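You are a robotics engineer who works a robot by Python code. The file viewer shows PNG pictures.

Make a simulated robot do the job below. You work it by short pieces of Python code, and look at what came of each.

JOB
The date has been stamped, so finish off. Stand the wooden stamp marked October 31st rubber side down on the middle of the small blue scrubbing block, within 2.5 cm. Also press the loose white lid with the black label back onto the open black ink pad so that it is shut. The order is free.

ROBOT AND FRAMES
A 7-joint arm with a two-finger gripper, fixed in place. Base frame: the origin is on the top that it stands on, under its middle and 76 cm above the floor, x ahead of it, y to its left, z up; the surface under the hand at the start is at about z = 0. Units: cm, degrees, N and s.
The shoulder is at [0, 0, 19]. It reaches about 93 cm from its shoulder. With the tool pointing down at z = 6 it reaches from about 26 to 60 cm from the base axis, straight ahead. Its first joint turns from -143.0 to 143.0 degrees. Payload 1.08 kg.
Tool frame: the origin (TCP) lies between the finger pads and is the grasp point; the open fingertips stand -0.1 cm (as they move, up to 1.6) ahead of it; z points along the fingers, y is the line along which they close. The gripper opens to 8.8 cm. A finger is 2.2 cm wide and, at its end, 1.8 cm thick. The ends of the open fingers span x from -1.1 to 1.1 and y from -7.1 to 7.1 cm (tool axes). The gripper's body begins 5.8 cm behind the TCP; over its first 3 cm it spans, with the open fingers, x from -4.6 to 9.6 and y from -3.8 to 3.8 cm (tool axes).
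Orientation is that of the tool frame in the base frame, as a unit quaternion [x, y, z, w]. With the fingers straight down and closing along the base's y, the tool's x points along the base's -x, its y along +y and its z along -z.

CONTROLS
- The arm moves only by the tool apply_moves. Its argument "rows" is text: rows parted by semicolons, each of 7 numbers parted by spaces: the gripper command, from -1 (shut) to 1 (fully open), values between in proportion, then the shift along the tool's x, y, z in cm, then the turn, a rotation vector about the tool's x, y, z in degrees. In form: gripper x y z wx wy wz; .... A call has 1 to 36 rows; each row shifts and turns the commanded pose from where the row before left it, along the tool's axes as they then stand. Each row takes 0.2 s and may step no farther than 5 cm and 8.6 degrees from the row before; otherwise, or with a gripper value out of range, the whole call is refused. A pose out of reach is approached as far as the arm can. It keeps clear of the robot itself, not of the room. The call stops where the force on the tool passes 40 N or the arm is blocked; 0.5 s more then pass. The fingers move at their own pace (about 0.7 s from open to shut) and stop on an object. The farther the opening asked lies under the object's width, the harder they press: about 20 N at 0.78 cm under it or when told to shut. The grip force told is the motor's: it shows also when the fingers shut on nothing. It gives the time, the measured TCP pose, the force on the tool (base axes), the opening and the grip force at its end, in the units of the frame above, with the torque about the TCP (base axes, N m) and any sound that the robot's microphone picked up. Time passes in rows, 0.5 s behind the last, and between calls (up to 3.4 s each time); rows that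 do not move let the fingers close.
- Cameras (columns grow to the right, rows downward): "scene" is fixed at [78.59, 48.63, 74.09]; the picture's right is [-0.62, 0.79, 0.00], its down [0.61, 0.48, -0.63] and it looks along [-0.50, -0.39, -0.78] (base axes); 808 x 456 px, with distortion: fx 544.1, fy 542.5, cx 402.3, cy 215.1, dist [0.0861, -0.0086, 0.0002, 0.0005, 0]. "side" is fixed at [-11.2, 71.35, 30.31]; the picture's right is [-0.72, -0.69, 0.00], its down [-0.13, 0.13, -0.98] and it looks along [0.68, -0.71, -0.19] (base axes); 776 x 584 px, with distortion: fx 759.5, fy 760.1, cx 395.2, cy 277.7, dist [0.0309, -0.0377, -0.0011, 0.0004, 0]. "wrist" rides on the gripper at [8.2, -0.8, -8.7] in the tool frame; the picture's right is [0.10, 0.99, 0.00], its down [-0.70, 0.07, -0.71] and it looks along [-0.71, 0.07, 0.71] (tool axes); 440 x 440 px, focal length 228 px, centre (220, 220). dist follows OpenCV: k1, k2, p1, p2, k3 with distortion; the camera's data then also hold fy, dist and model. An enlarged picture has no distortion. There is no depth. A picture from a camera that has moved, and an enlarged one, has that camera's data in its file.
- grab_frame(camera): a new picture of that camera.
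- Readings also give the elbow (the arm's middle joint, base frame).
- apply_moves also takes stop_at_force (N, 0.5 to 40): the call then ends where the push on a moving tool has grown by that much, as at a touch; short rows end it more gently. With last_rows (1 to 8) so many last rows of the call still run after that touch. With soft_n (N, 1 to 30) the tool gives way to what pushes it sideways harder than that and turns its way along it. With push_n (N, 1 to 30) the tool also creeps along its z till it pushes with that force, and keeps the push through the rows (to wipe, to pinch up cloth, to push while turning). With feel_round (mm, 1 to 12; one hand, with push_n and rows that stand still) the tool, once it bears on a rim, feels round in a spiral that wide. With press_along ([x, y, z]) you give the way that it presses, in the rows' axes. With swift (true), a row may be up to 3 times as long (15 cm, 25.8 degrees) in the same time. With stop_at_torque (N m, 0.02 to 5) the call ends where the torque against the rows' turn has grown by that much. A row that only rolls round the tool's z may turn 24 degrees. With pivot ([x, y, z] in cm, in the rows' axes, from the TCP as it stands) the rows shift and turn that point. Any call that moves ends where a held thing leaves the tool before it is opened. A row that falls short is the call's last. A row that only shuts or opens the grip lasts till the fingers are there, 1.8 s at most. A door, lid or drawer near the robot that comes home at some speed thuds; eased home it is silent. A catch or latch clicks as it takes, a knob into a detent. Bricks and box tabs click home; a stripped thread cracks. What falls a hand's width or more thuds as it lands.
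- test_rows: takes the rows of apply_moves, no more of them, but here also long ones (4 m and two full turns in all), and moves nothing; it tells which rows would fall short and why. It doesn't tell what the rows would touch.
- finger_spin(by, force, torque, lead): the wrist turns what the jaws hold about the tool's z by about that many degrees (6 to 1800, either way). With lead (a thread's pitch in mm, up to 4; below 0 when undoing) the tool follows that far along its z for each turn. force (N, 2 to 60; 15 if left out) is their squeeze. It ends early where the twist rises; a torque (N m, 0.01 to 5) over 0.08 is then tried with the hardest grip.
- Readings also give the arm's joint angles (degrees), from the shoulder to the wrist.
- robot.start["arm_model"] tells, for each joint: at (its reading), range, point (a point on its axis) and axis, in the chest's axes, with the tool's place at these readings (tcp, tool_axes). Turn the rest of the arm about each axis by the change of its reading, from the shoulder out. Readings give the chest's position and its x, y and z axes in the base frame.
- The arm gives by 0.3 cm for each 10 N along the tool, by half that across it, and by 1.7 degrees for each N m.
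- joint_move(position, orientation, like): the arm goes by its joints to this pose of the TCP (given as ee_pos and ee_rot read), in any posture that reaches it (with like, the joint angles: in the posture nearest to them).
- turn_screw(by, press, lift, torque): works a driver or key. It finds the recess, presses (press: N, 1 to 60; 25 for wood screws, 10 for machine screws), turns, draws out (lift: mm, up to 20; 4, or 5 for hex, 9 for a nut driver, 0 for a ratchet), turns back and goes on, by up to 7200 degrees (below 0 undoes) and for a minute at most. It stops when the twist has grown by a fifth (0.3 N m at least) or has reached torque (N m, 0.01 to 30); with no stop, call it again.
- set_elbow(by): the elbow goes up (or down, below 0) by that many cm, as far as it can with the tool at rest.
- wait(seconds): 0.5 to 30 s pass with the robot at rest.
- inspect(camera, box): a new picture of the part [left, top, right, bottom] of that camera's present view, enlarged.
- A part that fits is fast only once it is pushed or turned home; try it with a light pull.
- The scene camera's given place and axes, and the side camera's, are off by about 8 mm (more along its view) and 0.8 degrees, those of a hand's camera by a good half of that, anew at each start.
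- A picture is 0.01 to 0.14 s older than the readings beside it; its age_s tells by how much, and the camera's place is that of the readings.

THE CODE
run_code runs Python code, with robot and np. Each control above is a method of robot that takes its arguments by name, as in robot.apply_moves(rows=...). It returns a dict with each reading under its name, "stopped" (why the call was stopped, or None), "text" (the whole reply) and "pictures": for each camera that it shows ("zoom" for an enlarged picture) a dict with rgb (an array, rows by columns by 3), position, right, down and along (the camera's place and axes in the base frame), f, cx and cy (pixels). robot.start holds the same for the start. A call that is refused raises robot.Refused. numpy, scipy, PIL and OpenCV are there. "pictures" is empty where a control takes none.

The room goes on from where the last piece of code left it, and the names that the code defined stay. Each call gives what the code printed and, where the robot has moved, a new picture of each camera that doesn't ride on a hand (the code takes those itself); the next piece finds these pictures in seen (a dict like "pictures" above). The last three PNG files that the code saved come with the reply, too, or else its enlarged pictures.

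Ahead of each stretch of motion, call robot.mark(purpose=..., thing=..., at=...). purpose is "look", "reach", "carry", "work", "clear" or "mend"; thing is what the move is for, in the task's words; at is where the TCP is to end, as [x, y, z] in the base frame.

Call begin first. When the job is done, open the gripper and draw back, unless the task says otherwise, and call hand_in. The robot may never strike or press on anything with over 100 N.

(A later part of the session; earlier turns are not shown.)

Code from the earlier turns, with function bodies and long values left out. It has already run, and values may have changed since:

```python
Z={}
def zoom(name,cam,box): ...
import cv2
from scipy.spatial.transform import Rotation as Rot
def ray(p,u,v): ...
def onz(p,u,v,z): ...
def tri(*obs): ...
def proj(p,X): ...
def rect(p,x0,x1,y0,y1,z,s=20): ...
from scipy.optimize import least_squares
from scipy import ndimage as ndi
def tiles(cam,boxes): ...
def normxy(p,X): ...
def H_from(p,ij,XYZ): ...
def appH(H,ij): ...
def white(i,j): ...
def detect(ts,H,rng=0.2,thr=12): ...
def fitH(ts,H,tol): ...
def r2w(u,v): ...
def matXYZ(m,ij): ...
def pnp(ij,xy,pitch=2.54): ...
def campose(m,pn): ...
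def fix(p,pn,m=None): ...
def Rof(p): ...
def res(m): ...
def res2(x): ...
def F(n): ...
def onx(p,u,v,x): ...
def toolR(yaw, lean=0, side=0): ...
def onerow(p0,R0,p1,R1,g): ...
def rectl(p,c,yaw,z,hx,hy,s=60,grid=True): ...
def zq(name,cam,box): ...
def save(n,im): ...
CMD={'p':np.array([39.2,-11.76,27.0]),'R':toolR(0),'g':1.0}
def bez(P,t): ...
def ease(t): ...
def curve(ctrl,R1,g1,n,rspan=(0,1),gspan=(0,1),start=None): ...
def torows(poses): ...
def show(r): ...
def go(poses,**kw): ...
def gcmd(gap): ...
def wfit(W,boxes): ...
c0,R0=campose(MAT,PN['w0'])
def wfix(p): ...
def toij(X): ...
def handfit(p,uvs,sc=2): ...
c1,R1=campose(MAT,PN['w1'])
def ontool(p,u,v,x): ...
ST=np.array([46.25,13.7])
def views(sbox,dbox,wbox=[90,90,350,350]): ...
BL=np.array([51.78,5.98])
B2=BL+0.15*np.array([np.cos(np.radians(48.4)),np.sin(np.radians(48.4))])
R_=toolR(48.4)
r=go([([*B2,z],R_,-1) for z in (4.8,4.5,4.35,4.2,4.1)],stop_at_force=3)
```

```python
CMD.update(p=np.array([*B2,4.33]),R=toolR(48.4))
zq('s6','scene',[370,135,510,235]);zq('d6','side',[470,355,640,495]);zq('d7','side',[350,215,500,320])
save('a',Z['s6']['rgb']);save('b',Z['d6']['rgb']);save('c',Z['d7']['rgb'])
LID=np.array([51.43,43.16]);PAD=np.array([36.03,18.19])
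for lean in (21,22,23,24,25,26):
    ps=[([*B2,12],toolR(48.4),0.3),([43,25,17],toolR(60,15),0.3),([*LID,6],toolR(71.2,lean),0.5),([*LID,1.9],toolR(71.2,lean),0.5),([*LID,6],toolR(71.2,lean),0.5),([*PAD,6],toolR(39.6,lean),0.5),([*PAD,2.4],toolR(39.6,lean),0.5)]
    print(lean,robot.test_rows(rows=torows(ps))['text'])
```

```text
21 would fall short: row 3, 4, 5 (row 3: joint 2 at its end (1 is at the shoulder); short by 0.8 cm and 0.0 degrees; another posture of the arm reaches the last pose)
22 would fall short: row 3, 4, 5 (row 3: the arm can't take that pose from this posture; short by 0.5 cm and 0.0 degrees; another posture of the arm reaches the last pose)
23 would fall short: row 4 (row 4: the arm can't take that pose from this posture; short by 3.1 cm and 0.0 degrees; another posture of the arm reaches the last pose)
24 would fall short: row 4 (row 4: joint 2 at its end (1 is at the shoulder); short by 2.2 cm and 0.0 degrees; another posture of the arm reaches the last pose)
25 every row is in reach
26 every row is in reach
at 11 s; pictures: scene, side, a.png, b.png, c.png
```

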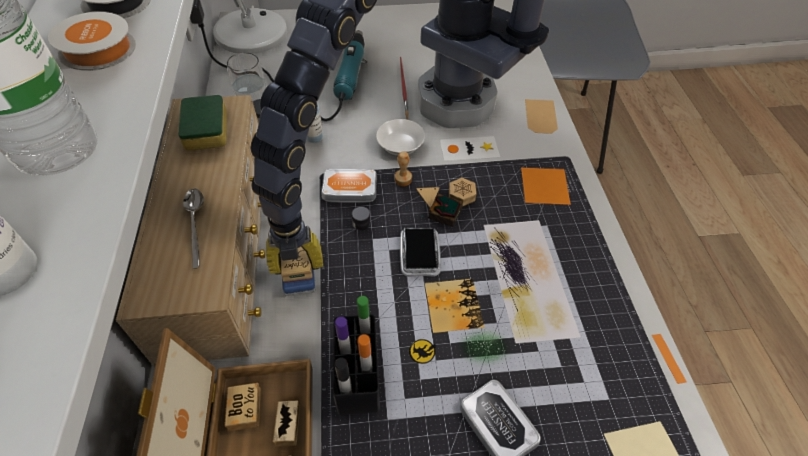

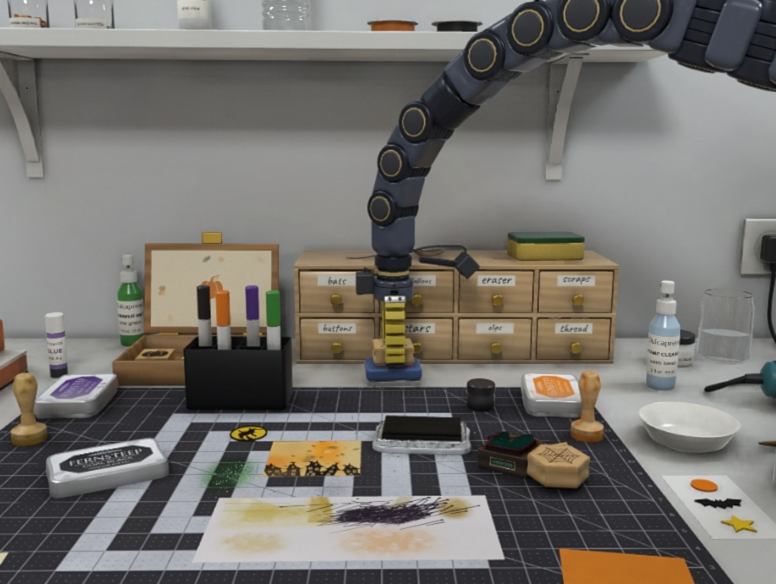

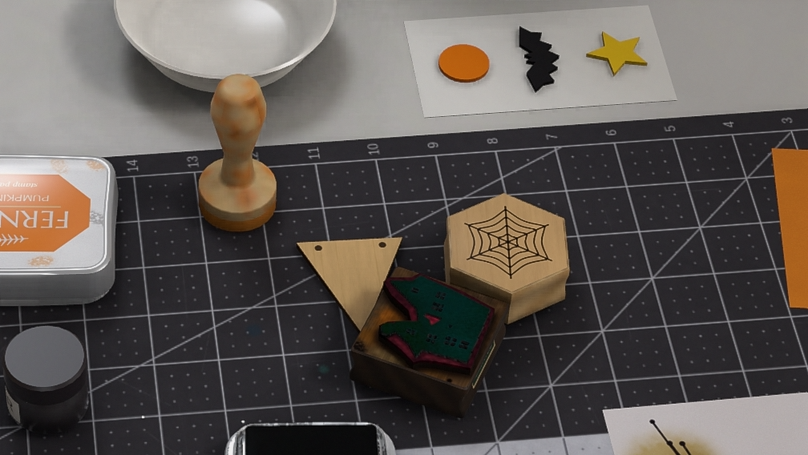

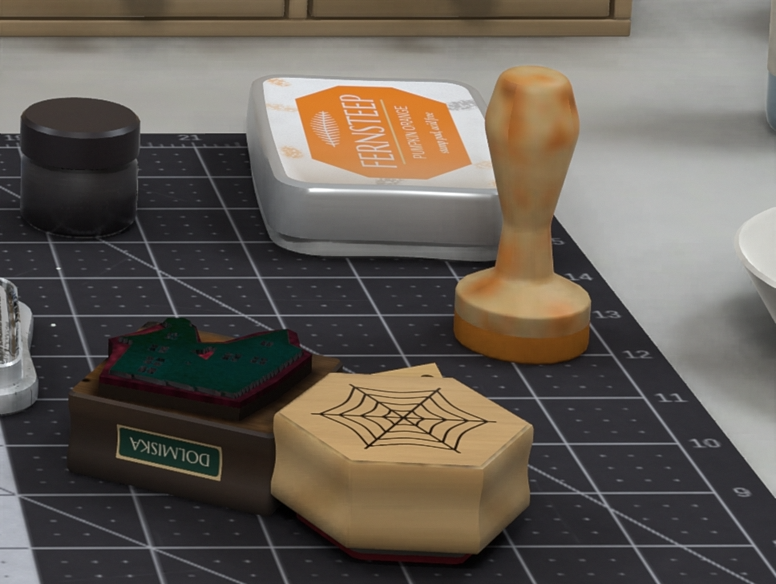

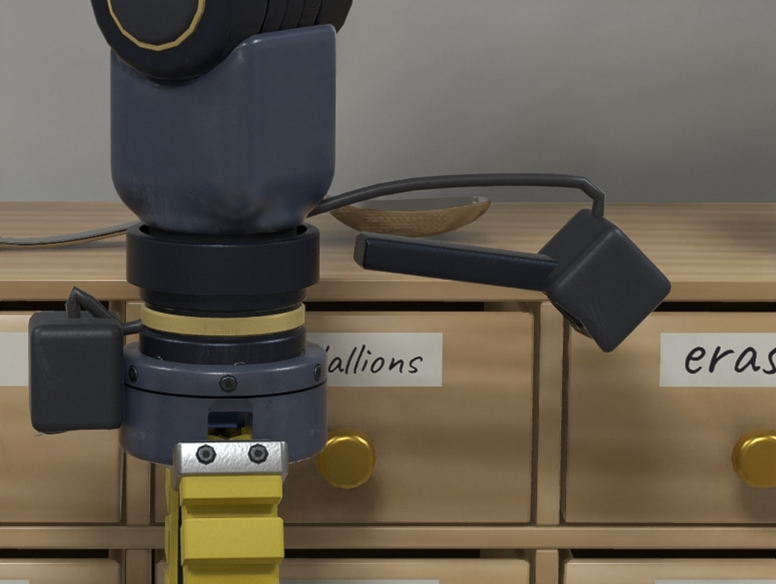

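```python
peg=tri((F('s6'),238,88),(F('d6'),532,74));print(peg)
print('dark',tri((F('s6'),462,394),(F('d6'),70,397)))
def ontooly(p,u,v,y):
    o,d=ray(p,u,v);o=CMD['R'].inv().apply(o-CMD['p']);d=CMD['R'].inv().apply(d);return o+d*(y-o[1])/d[1]
cam=[ontooly(F('d7'),*uv,0.5) for uv in [(671,287),(609,352),(545,290),(612,226)]];print(cam)
Rz=Rot.from_euler('z',39.6,degrees=True)
print('peg in pad frame',Rz.inv().apply(peg[0]-[*PAD,0]))
for lean in (25,26,28):
    print(lean,[Rz.inv().apply(toolR(39.6,lean).apply(c))+[0,0,2.5] for c in cam])
```

```text
(array([24.98,  5.71,  6.92]), [0.02328107759177367, 0.02328107759176538])
dark (array([28.3 , 19.19,  1.88]), [0.06228143518834847, 0.062281435188340756])
[array([ 10.67,   0.5 , -10.04]), array([ 9.23,  0.5 , -8.49]), array([  7.67,   0.5 , -10.  ]), array([  9.23,   0.5 , -11.51])]
peg in pad frame [-16.47  -2.57   6.92]
25 [array([-13.91,   0.5 ,   7.09]), array([-11.95,   0.5 ,   6.3 ]), array([-11.18,   0.5 ,   8.32]), array([-13.23,   0.5 ,   9.03])]
26 [array([-13.99,   0.5 ,   6.84]), array([-12.02,   0.5 ,   6.09]), array([-11.28,   0.5 ,   8.12]), array([-13.34,   0.5 ,   8.79])]
28 [array([-14.14,   0.5 ,   6.35]), array([-12.14,   0.5 ,   5.67]), array([-11.47,   0.5 ,   7.72]), array([-13.55,   0.5 ,   8.32])]
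at 11 s; pictures: none, as the robot has not moved
```

```python
def hd(a): return np.array([np.cos(np.radians(a)),np.sin(np.radians(a))])
LEAN=26.5
G=LID+0.3*hd(71.2)
g_rel=gcmd(5.4)
ps=curve([[*B2,20],[47,6,20],[43,27,23],[*(G-2*hd(71.2)),14],[*(G-0.5*hd(71.2)),5.5]],toolR(71.2,LEAN),gcmd(7.1),22,rspan=(0.3,0.95),gspan=(0.55,0.85),start=(CMD['p'],CMD['R'],g_rel))
hand=np.array([[x,y,z] for x in(-1.1,1.1) for y,z in((-6,0),(6,0),(-4.5,1.4),(4.5,1.4),(4.5,-3),(-4.5,-3))]+[[-4.6,y,-7] for y in(-1.4,1.4)]+[[9.3,y,-8.5] for y in(-2,.5)])
pens=np.array([[54.19,22.35],[58.13,22.29],[58.11,26.11],[62.1,25.98]])
def clr(p,R):
    Q=R.apply(hand)+p
    return min(np.hypot(np.clip(np.linalg.norm(Q[:,:2]-c,axis=1)-0.9,0,None),np.clip(Q[:,2]-13.4,0,None)).min() for c in pens)
for p,R,g in ps: print(p,round(clr(p,R),1))
t=robot.test_rows(rows=torows(ps+[([*G,1.9],toolR(71.2,LEAN),0.5)]))['text'];print(t)
if 'every row' in t and min(clr(p,R) for p,R,g in ps)>2.5:
    robot.mark(purpose='clear',thing='wooden stamp marked October 31st',at=list(ps[4][0]))
    r=go([(CMD['p'],CMD['R'],g_rel)])
    robot.mark(purpose='reach',thing='loose white lid with the black label',at=[*G,2.0])
    r=go(ps)
    views([420,340,590,456],[10,340,230,510],[60,40,380,360])
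```

```text
[51.88  6.09  4.65] 11.0
[51.87  6.09  5.59] 11.0
[51.81  6.1   7.07] 11.0
[51.67  6.15  9.03] 11.3
[51.35  6.34 11.39] 11.9
[50.74  6.95 14.  ] 11.9
[49.79  8.47 16.46] 11.5
[48.77 11.11 18.12] 10.6
[47.99 14.41 18.92] 9.9
[47.51 17.97 19.11] 7.2
[47.32 21.63 18.84] 4.8
[47.38 25.24 18.22] 4.0
[47.67 28.72 17.29] 4.1
[48.12 31.96 16.1 ] 5.3
[48.71 34.89 14.68] 6.0
[49.36 37.42 13.09] 7.8
[50.   39.49 11.38] 8.3
[50.57 41.04  9.66] 8.2
[50.99 42.08  8.05] 8.5
[51.24 42.66  6.71] 8.7
[51.34 42.91  5.82] 8.8
[51.37 42.97  5.5 ] 8.9
every row is in reach
time_s: 11.3
ee_pos: [51.87, 6.0, 4.32]
ee_rot: [-0.41, 0.912, -0.002, 0.0]
ft_force: [0.1, -0.1, 0.6]
mean force: [-0.23, 0.05, -0.13]
wrist_torque: [0.01, 0.0, -0.05]
finger_gap: 5.58
grasp_force: 3.0
joint angles: [-4.3, 24.1, -2.0, 13.8, 1.3, 17.4, -41.1]
elbow: [38.78, 4.56, 38.33]
joints allow a turn about the tool's z of: [230.0, -140.0]
chest position: [0.1, 0.05, 27.49]
chest axes: [[1.0, 0.0, 0.0], [0.0, 1.0, 0.0], [0.0, 0.0, 1.0]]
time_s: 16.0
ee_pos: [51.42, 43.02, 5.59]
ee_rot: [-0.569, 0.79, 0.132, 0.186]
ft_force: [1.2, -0.1, 0.1]
wrist_torque: [-0.01, -0.01, 0.01]
finger_gap: 7.06
grasp_force: 2.2
joint angles: [-24.5, 32.8, -6.9, 0.1, 14.0, 19.9, -38.5]
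elbow: [34.89, 22.58, 29.94]
joints allow a turn about the tool's z of: [220.0, -130.0]
chest position: [0.1, 0.05, 27.49]
chest axes: [[1.0, 0.0, 0.0], [0.0, 1.0, 0.0], [0.0, 0.0, 1.0]]
at 16 s; pictures: scene, side, a.png, b.png, c.png
```

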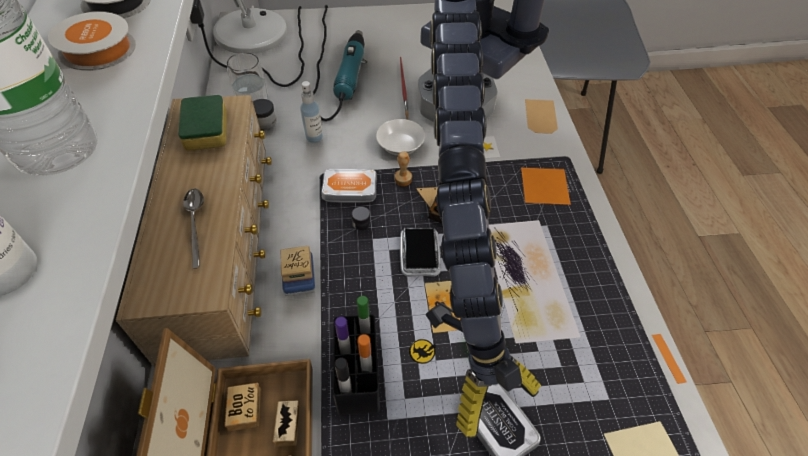

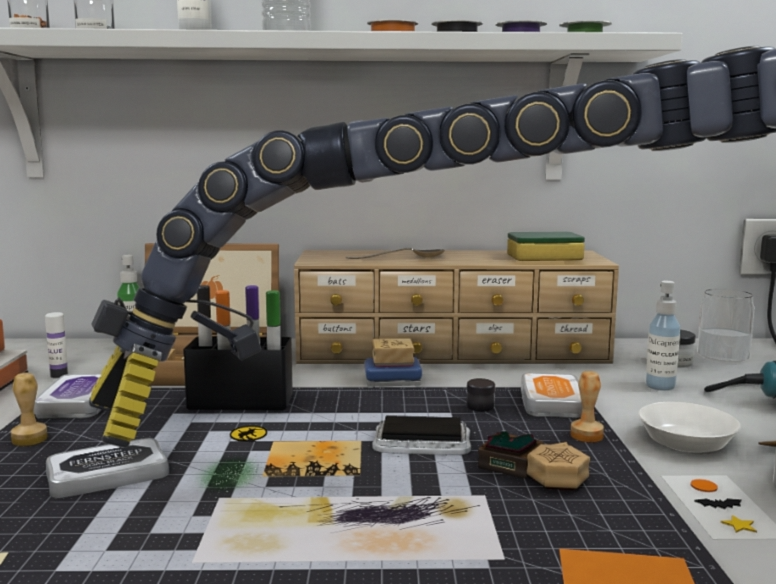

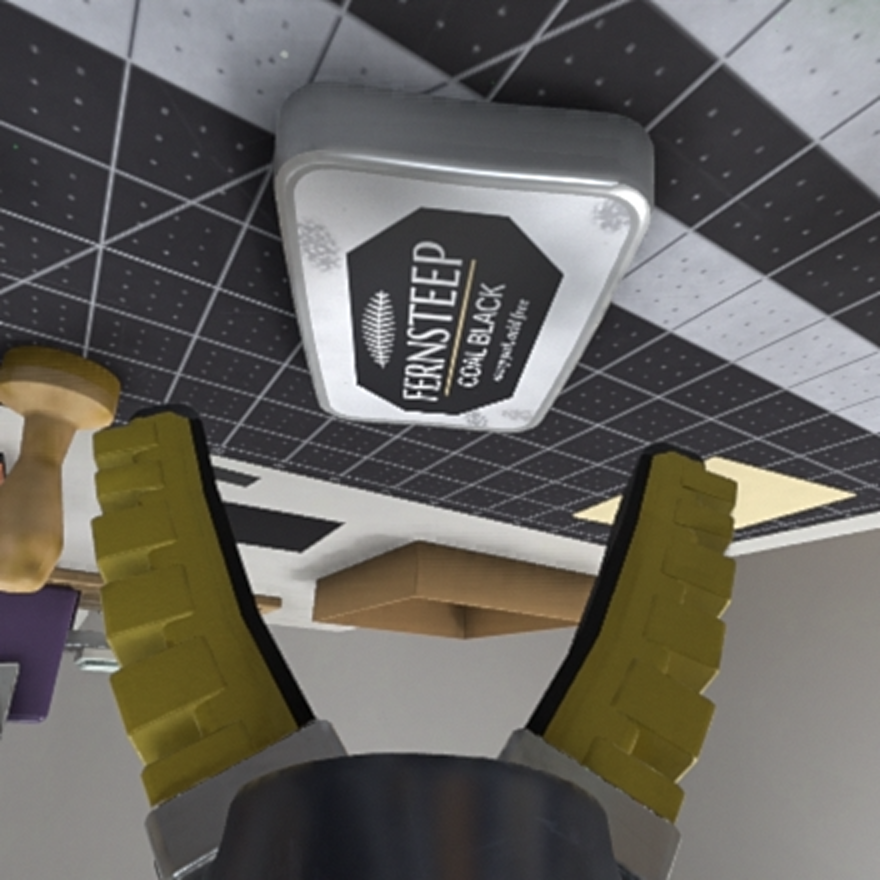

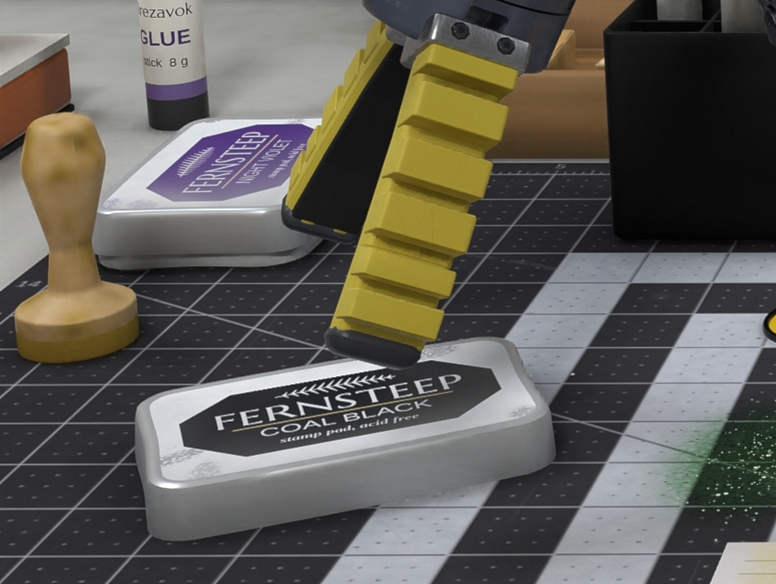

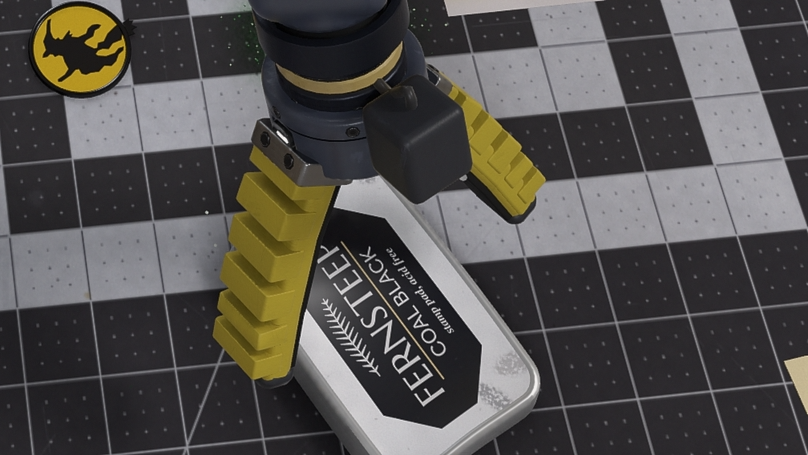

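```python
def loc(X,c,yaw): return Rot.from_euler('z',-yaw,degrees=True).apply(np.array(X)-[c[0],c[1],0])
for a,b in [((341,242),(432,396)),((444,376),(232,433))]:
    print('line',tri((F('s'),*a),(F('d'),*b)))
for n_,a,b in [('-y pad tip far corner',(293,372),(292,215)),('+y cap far corner',(520,221),(326,345)),('-y cap far corner',(272,386),(283,220)),('+y last rib',(546,180),(341,296))]:
    X,e=tri((F('s'),*a),(F('d'),*b));print(n_,loc(X,LID,71.2),CMD['R'].inv().apply(X-CMD['p']),e)
for uv in [(460,30),(506,45)]: print('screw',ontooly(F('d'),*uv,2.7))
for uv in [(265,139),(289,161)]: print('screw-',ontooly(F('s'),*uv,-2.7))
for uv in [(405,368),(335,353),(418,360)]:
    t=ontooly(F('d'),*uv,4.7);print('tip',t,loc(CMD['R'].apply(t)+CMD['p'],LID,71.2))
```

```text
line (array([50.39, 40.95,  1.59]), [0.24172144736094509, 0.24172144736094137])
line (array([51.9 , 45.82,  1.57]), [0.031672287048992796, 0.03167228704901244])
-y pad tip far corner [ 0.54 -4.76  5.32] [-0.58 -4.76  0.49] [0.06933746982480066, 0.06933746982480785]
+y cap far corner [0.7  4.48 5.08] [-0.62  4.48  0.78] [0.011504397791506726, 0.011504397791514022]
-y cap far corner [ 0.59 -5.49  4.99] [-0.49 -5.49  0.81] [0.05535659428225531, 0.055356594282280326]
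+y last rib [0.4  5.45 6.62] [-1.03  5.45 -0.73] [0.0029245339377885426, 0.0029245339377880434]
screw [-0.33  2.7  -7.11]
screw [ 0.87  2.7  -7.12]
screw- [ 1.63 -2.7  -6.29]
screw- [ 0.37 -2.7  -6.31]
tip [1.3  4.7  0.76] [-1.02  4.7   4.24]
tip [-0.41  4.7   0.85] [0.54 4.7  4.93]
tip [1.51 4.7  0.49] [-1.34  4.7   4.39]
at 16 s; pictures: none, as the robot has not moved
```

```python
def handoff(obs,w=2.7):
    def f(x): return np.concatenate([proj(p,CMD['R'].apply([sx*0.6,sy*w,-6.8])+CMD['p']+x)-uv for p,sx,sy,uv in obs])
    s=least_squares(f,np.zeros(3));return s.x,s.fun
o,e=handoff([(F('d'),-1,1,(460,30)),(F('d'),1,1,(506,45)),(F('s'),1,-1,(265,139)),(F('s'),-1,-1,(289,161))]);print(o,loc(o,(0,0),71.2),e)
# label model in the lid's frame (top at z=0)
LAB=np.array([[-3.86,0.75,0],[-2.54,2.08,0],[2.54,2.08,0],[3.86,0.75,0],[3.86,-0.75,0],[2.54,-2.08,0],[-2.54,-2.08,0],[-3.86,-0.75,0],[-2.68,0.33,0],[2.69,0.34,0]])
def lidpts(x): return (Rot.from_euler('ZYX',x[3:6],degrees=True)).apply(LAB)+x[:3]
def fitlid(obs,x0):
    f=lambda x:np.concatenate([(proj(p,lidpts(x)[k])-uv) for p,k,uv in obs])
    s=least_squares(f,x0,loss='soft_l1');return s.x,s.fun
obs=[(F('s2'),k,uv) for k,uv in enumerate([(315,155),(382,169),(498,323),(494,394),(447,424),(380,408),(265,250),(272,182),(328,197),(452,364)])]+[(F('d2'),k,uv) for k,uv in [(0,(611,231)),(1,(541,273)),(2,(211,333)),(3,(132,321)),(4,(124,285)),(5,(202,241)),(6,(521,190)),(7,(597,201)),(8,(537,236)),(9,(204,294))]]
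L0,e=fitlid(obs,[*LID,1.58,71.2,0,0]);print(L0,np.abs(e).max())
uv=(np.array([(509,216),(564,275),(519,395),(475,416),(419,415),(357,385),(347,254),(420,207),(474,260),(446,396)],float)+.5)/2-.5
p=Z['w'];keep=[0,1,2,5,6,7,8,9]
def fw(x):
    q=dict(p);q['position']=p['position']+x[:3];q['right'],q['down'],q['along']=Rof(p)@Rot.from_rotvec(np.radians(x[3:])).as_matrix().T
    return np.r_[(proj(q,lidpts(L0)[keep])-uv[keep]).ravel(),x[3:]*0.3]
s=least_squares(fw,np.zeros(6));print(s.x,np.abs(s.fun).max(),'cam in tool',CMD['R'].inv().apply(p['position']+s.x[:3]-CMD['p']))
print('cam in tool earlier',toolR(0).inv().apply(c0-[39.2,-11.76,27]),toolR(9.5).inv().apply(c1-[48.37,18.58,6.5]),'nominal',CMD['R'].inv().apply(p['position']-CMD['p']))
```

```text
[ 0.17 -0.51  0.07] [-0.42 -0.33  0.07] [-0.16  0.08 -0.77  0.29  0.03 -0.45 -0.59 -0.61]
[51.44 43.16  1.59 70.82  0.17  0.81] 14.653008787680392
[-0.52 -0.78 -0.18  0.22  0.96 -1.41] 2.2670411684806027 cam in tool [ 9.04 -0.74 -8.98]
cam in tool earlier [ 8.77 -0.37 -8.65] [ 8.69 -1.09 -8.88] nominal [ 8.15 -0.98 -8.73]
at 16 s; pictures: none, as the robot has not moved
```

```python
print(e.reshape(-1,2).T)
G=LID+0.65*hd(71.2)+0.3*hd(161.2)
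ps=curve([[*G,4.2],[*G,2.05]],toolR(71.1,LEAN),CMD['g'],6)
t=robot.test_rows(rows=torows(ps))['text'];print(t)
if 'every row' in t:
    robot.mark(purpose='reach',thing='loose white lid with the black label',at=[*G,2.05])
    r=go(ps)
    views([420,340,590,456],[10,370,230,520],[60,40,380,360])
```

```text
[[  0.17  -0.8   -0.46  -3.01   0.3   -3.04  -2.11   0.73   0.9   -0.79
   -0.94   2.83  11.82  -2.01  -0.2   -0.86 -14.65  -1.8   -1.06  -0.14]
 [ -1.45  -1.14   0.49  -0.96   0.11  -0.05  -3.72  -0.7   -0.7   -0.73
    0.54   0.69  -0.33  -2.84   0.01   1.33  -0.72   0.64  -0.41   1.4 ]]
every row is in reach
time_s: 17.8
ee_pos: [51.39, 43.77, 2.03]
ee_rot: [-0.568, 0.791, 0.132, 0.186]
ft_force: [0.2, -0.3, 0.4]
wrist_torque: [0.01, 0.0, -0.02]
finger_gap: 7.06
grasp_force: 2.1
joint angles: [-36.2, 37.0, 0.7, -4.8, 17.0, 22.4, -40.2]
elbow: [33.24, 23.58, 24.53]
joints allow a turn about the tool's z of: [30.0, 0.0]
chest position: [0.1, 0.05, 27.49]
chest axes: [[1.0, 0.0, 0.0], [0.0, 1.0, 0.0], [0.0, 0.0, 1.0]]
at 18 s; pictures: scene, side, a.png, b.png, c.png
```

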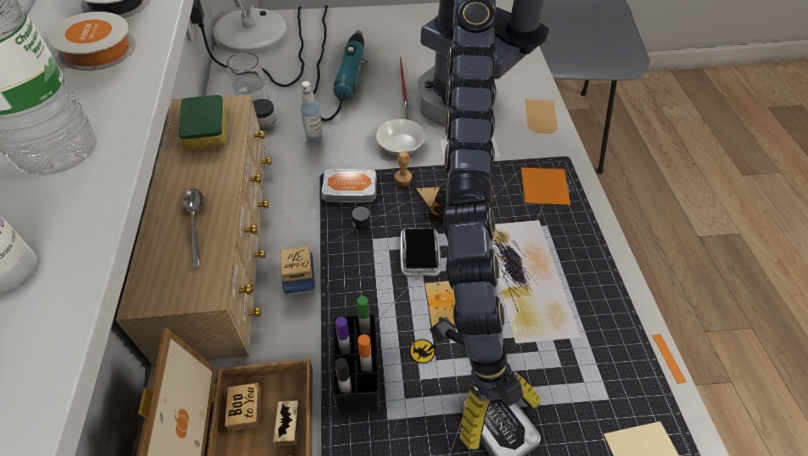

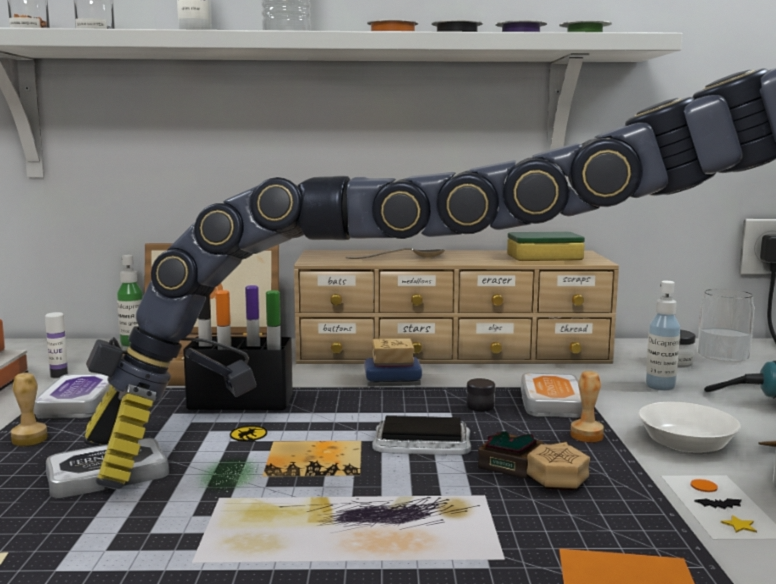

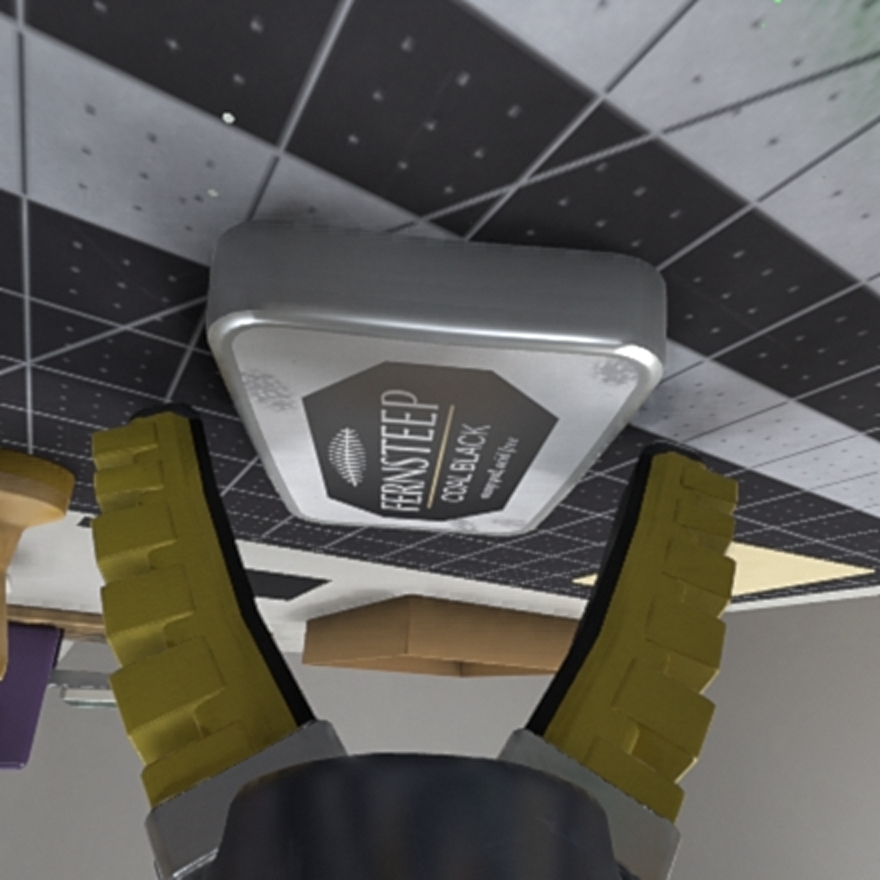

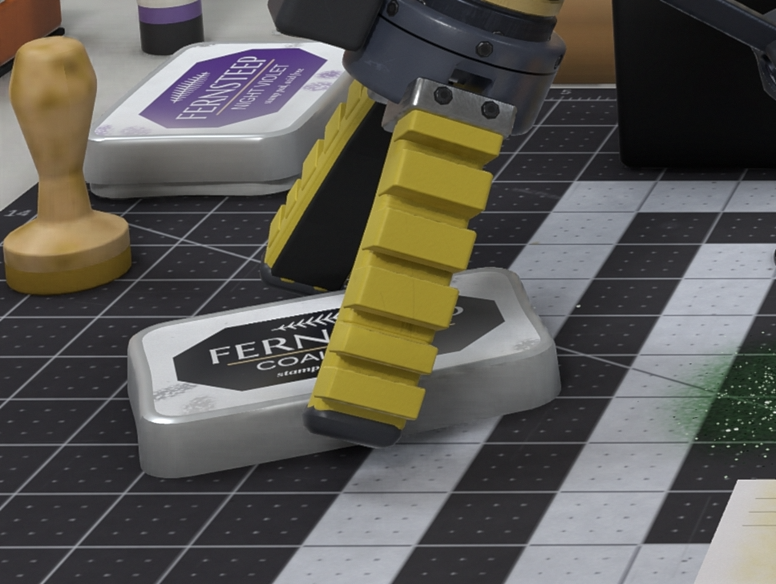

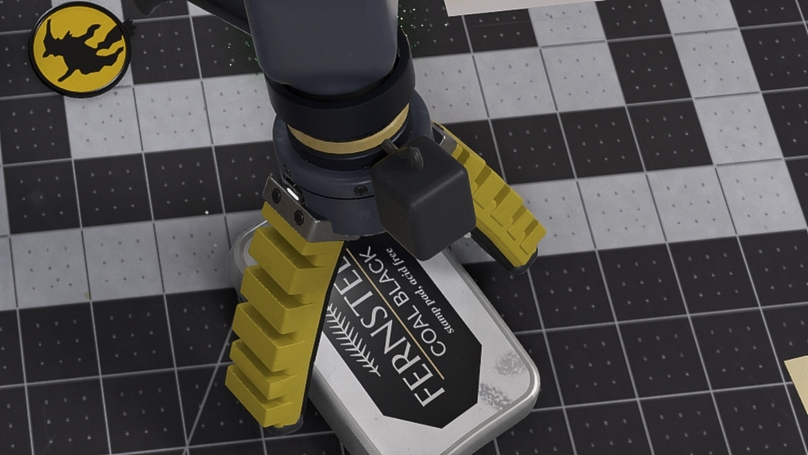

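```python
Z['wpre']=Z['w']
r=go([(CMD['p'],CMD['R'],-1)])
views([420,340,590,456],[10,370,230,520],[60,40,380,360])
```

```text
time_s: 19.1
ee_pos: [51.3, 43.76, 2.18]
ee_rot: [-0.565, 0.793, 0.132, 0.187]
ft_force: [1.2, 1.4, 3.9]
mean force: [0.21, -0.03, 1.64]
wrist_torque: [0.01, 0.0, 0.0]
finger_gap: 5.46
grasp_force: 21.8
joint angles: [-35.8, 35.7, 0.5, -2.7, 17.4, 20.9, -41.1]
elbow: [33.41, 23.48, 25.71]
joints allow a turn about the tool's z of: [30.0, 0.0]
chest position: [0.1, 0.05, 27.49]
chest axes: [[1.0, 0.0, 0.0001], [0.0, 1.0, 0.0001], [-0.0001, -0.0001, 1.0]]
at 19 s; pictures: scene, side, a.png, b.png, c.png
```

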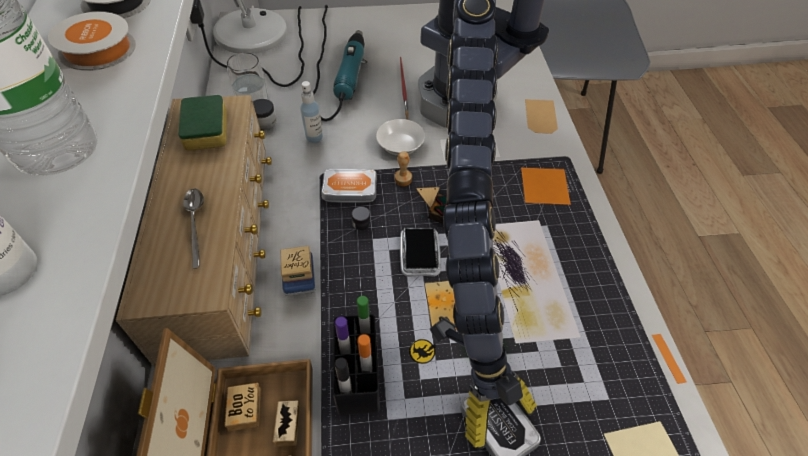

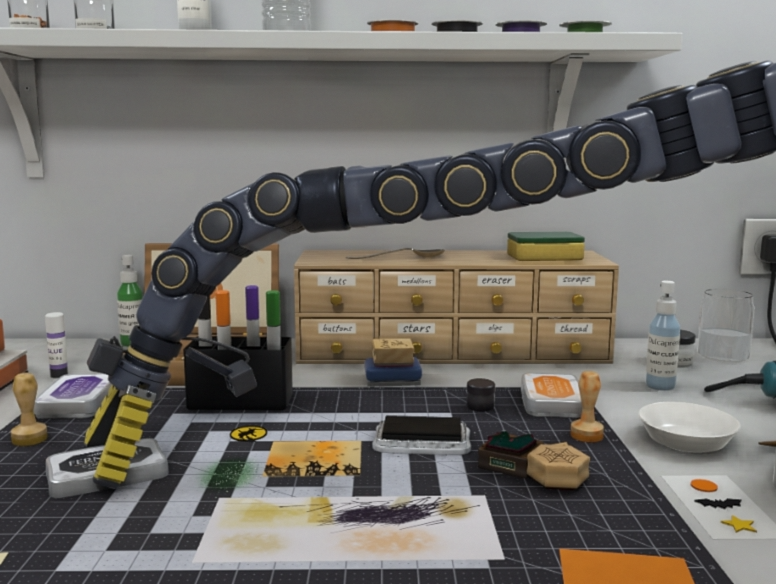

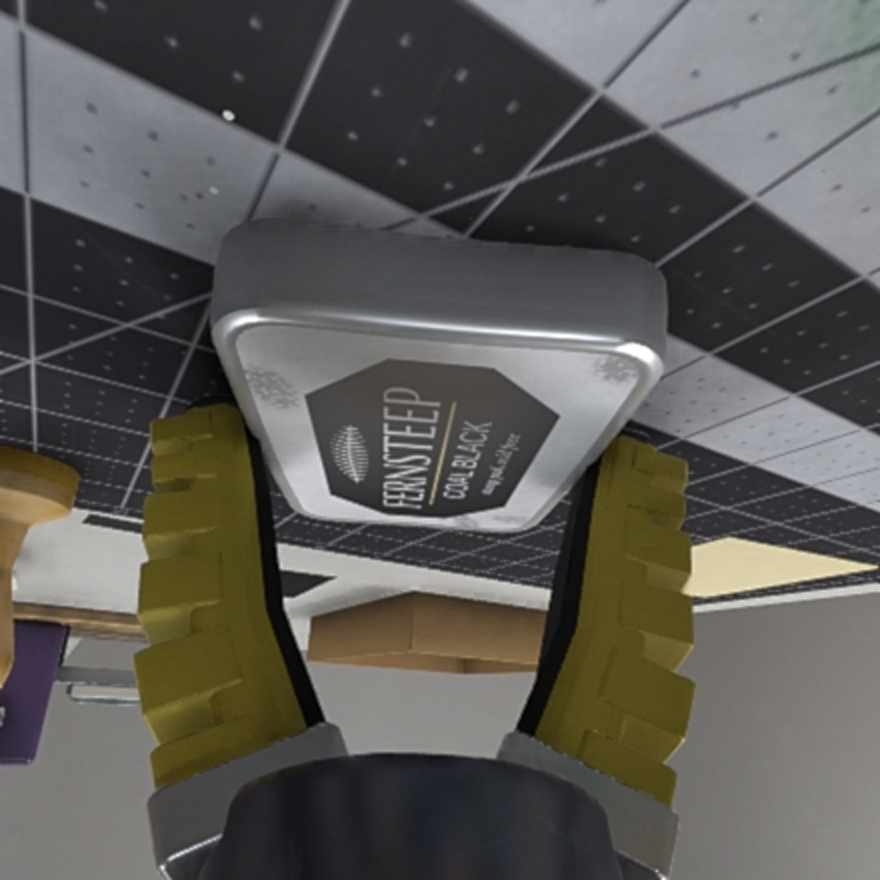

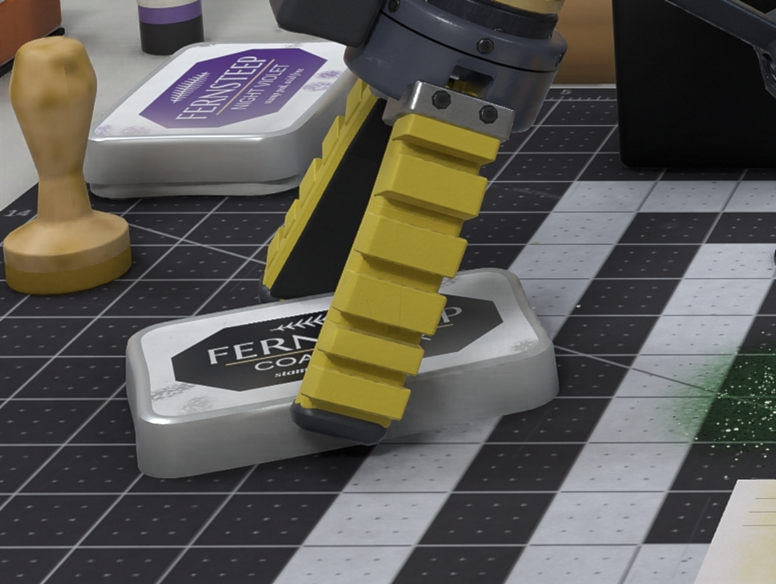

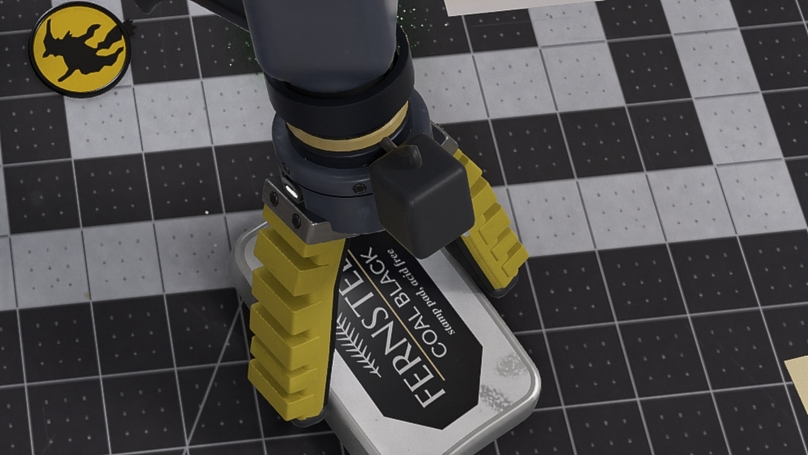

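```python
Z['wgrip']=Z['w']
H=PAD+0.35*hd(39.6)
ps=curve([[*(G-0.4*hd(40)),8.5],[47,37,8.5],[*H,9.5],[*H,4.5]],toolR(39.6,LEAN),-1,18,rspan=(0.15,0.9))
t=robot.test_rows(rows=torows(ps+[([*H,2.2],toolR(39.6,LEAN),-1)]))['text'];print(t)
if 'every row' in t:
    robot.mark(purpose='carry',thing='loose white lid with the black label',at=[*H,2.7])
    r=go(ps)
    views([350,195,490,295],[335,345,515,475],[60,40,380,360])
```

```text
every row is in reach
time_s: 23.0
ee_pos: [36.36, 18.39, 4.62]
ee_rot: [-0.331, 0.915, 0.078, 0.217]
ft_force: [0.0, 0.5, 0.0]
wrist_torque: [0.03, -0.01, 0.03]
finger_gap: 5.36
grasp_force: 21.0
joint angles: [-28.2, 16.2, 25.0, 32.7, 17.7, -9.3, -74.4]
elbow: [29.47, 2.89, 39.29]
joints allow a turn about the tool's z of: [270.0, -240.0]
chest position: [0.1, 0.05, 27.49]
chest axes: [[1.0, 0.0, 0.0], [0.0, 1.0, 0.0], [0.0, 0.0, 1.0]]
at 23 s; pictures: scene, side, a.png, b.png, c.png
```

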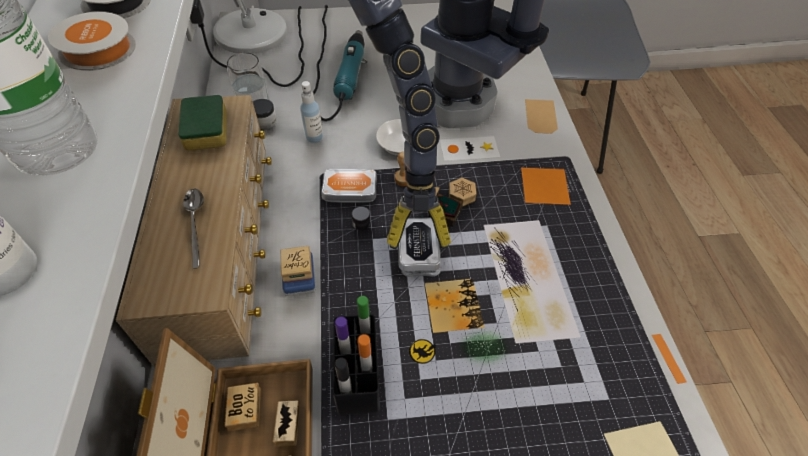

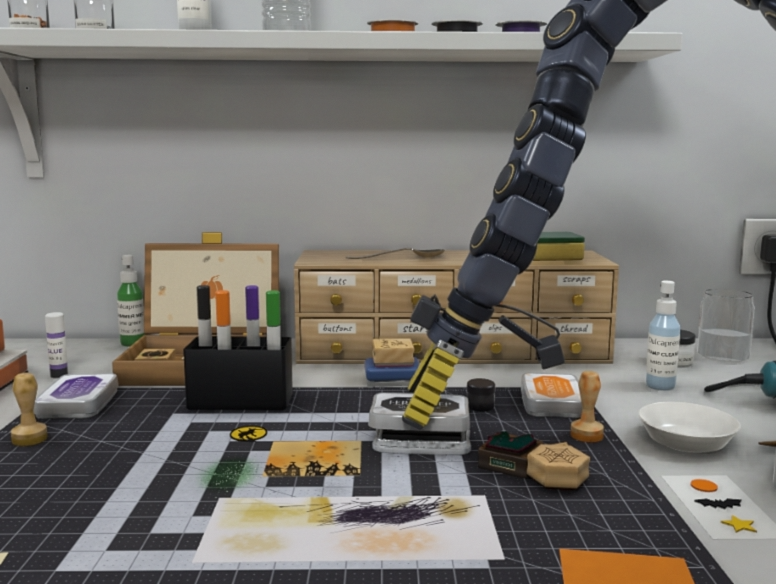

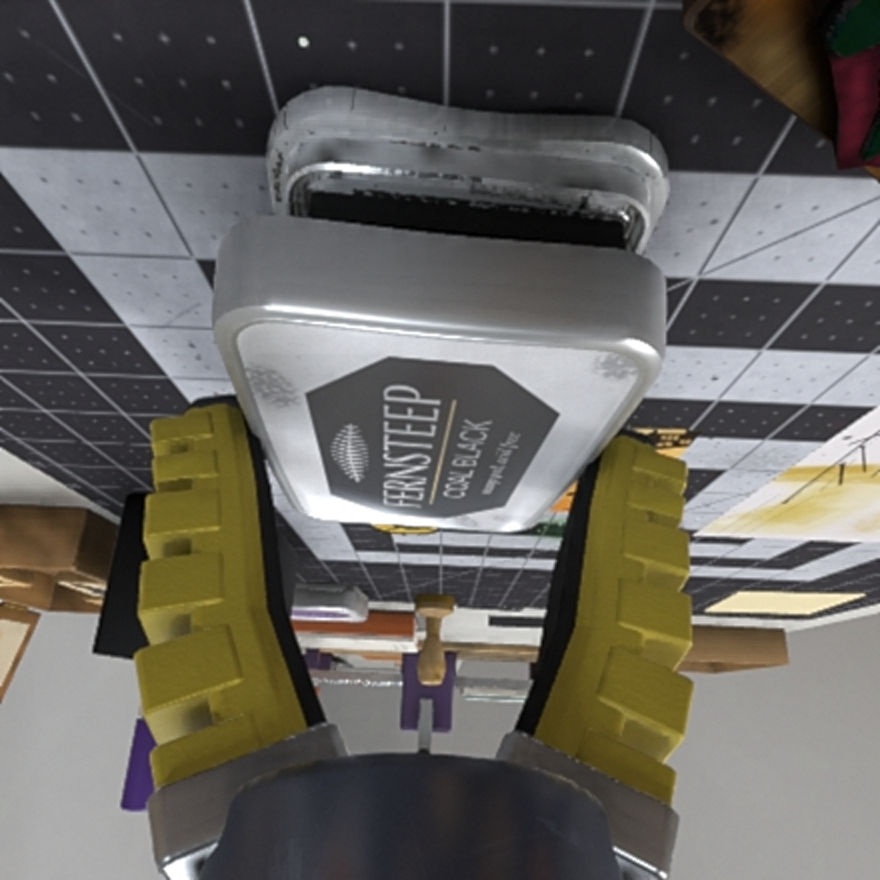

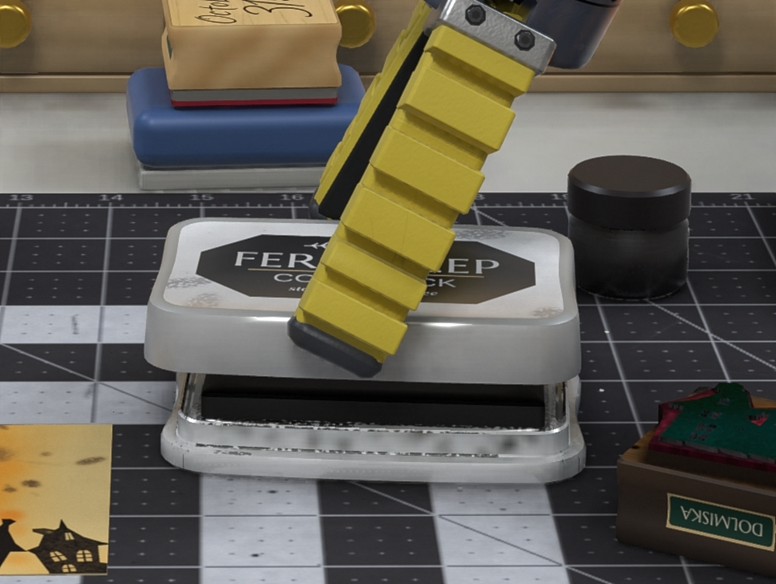

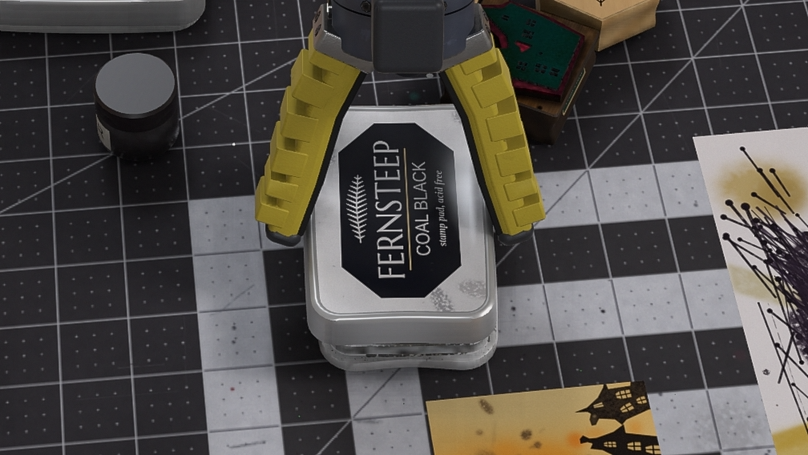

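```python
def edgefit(ps_,polyfn,x0,rng=(6,4,3),thr=25,sign=1,edges=None,draw=None):
    x=np.array(x0,float)
    gs=[ndi.gaussian_filter(p['rgb'].astype(float).min(2),0.7) for p in ps_]
    for R_ in rng:
        P=polyfn(x);obs=[]
        for ci,(p,g) in enumerate(zip(ps_,gs)):
            for k in range(len(P)):
                if edges and k not in edges[ci]: continue
                a,b=proj(p,P[k]),proj(p,P[(k+1)%len(P)]);c=proj(p,P.mean(0));d=(b-a)/np.linalg.norm(b-a);n=np.array([d[1],-d[0]])
                if n@(a-c)<0:n=-n
                for t in np.linspace(0.12,0.88,14):
                    q=a+t*(b-a);s=np.arange(-R_,R_+.01,0.25);uv=q+s[:,None]*n
                    if uv.min()<1 or uv[:,0].max()>g.shape[1]-2 or uv[:,1].max()>g.shape[0]-2: continue
                    pr=ndi.map_coordinates(g,[uv[:,1],uv[:,0]],order=1);gr=sign*ndi.gaussian_filter1d(pr,2,order=1);i=np.argmax(gr)
                    if sign*(pr[-1]-pr[0])<thr or i<2 or i>len(s)-3: continue
                    obs.append((ci,k,q+s[i]*n))
        def f(x):
            P=polyfn(x);U=[proj(p,P) for p in ps_];r=[]
            for ci,k,q in obs:
                a,b=U[ci][k],U[ci][(k+1)%len(P)];d=(b-a)/np.linalg.norm(b-a);r.append(d[1]*(q-a)[0]-d[0]*(q-a)[1])
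            return np.array(r)
        s=least_squares(f,x,loss='cauchy',f_scale=0.5);x=s.x
    print('n',len(obs),'med err',round(float(np.median(abs(s.fun))),2))
    return x
def octa(x,dims=None):
    a,b,c,d=dims if dims is not None else x[6:10]
    P=np.array([[-a,d,0],[-c,b,0],[c,b,0],[a,d,0],[a,-d,0],[c,-b,0],[-c,-b,0],[-a,-d,0]])
    return Rot.from_euler('ZYX',x[3:6],degrees=True).apply(P)+x[:3]
xl=edgefit([F('s2'),F('d2')],octa,[*LID,1.58,71.2,0,0,3.86,2.08,2.54,0.75]);print('lid at rest',xl);DIM=xl[6:]
zq('s7','scene',[375,210,465,285]);zq('d8','side',[355,375,485,470])
xn=edgefit([F('s7'),F('d8')],lambda x:octa(x,DIM),[*PAD,4.0,39.6,0,0],rng=(14,8,4,3));print('lid now',xn,loc(xn[:3],PAD,39.6))
def felt(x):
    a,b=x[4:6];return Rot.from_euler('z',x[3],degrees=True).apply([[-a,-b,0],[-a,b,0],[a,b,0],[a,-b,0]])+x[:3]
xp=edgefit([F('s3'),F('d1')],felt,[*PAD,1.82,39.6,3.82,2.41],edges=[[0,1,3],[0,2,3]],thr=15);print('felt',xp,loc(xp[:3],PAD,39.6))
xo=edgefit([F('o1'),F('o2')],lambda x:octa(x,DIM),[32.8,-0.45,2.13,129.5,0,0],rng=(14,8,4,3));print('orange',xo)
zq('d1b','side',[290,340,490,470]);zq('s3b','scene',[375,220,465,285])
save('a',np.vstack([(Z['d1b']['rgb']//2+Z['d1']['rgb']//2)[200:],(Z['s3b']['rgb']//2+Z['s3']['rgb']//2)[:,:776]]))
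def ov(p,P,gain=1):
    im=np.clip(255*(p['rgb']/255.)**gain,0,255).astype(np.uint8).copy()
    for q in proj(p,P): cv2.drawMarker(im,tuple(int(round(v)) for v in q),(255,0,0),cv2.MARKER_CROSS,9,1)
    return im
save('b',np.vstack([ov(F('d1'),felt(xp),0.5)[200:],ov(F('s3'),felt(xp),0.5)[:,:776]]))
save('c',np.vstack([ov(F('d8'),octa(xn,DIM)),ov(F('s7'),octa(xn,DIM))[:,:776]]))
```

```text
n 224 med err 0.02
lid at rest [51.42 43.16  1.59 71.45 -0.02  0.08  3.86  2.08  2.53  0.75]
n 205 med err 0.25
lid now [36.43 18.1   3.91 39.91 -0.32  0.16] [ 0.25 -0.33  3.91]
n 84 med err 0.22
felt [36.02 18.2   1.87 40.05  3.82  2.47] [-0.    0.01  1.87]
n 224 med err 0.25
orange [ 32.8   -0.46   2.17 128.74  -0.03   0.03]
at 23 s; pictures: a.png, b.png, c.png
```

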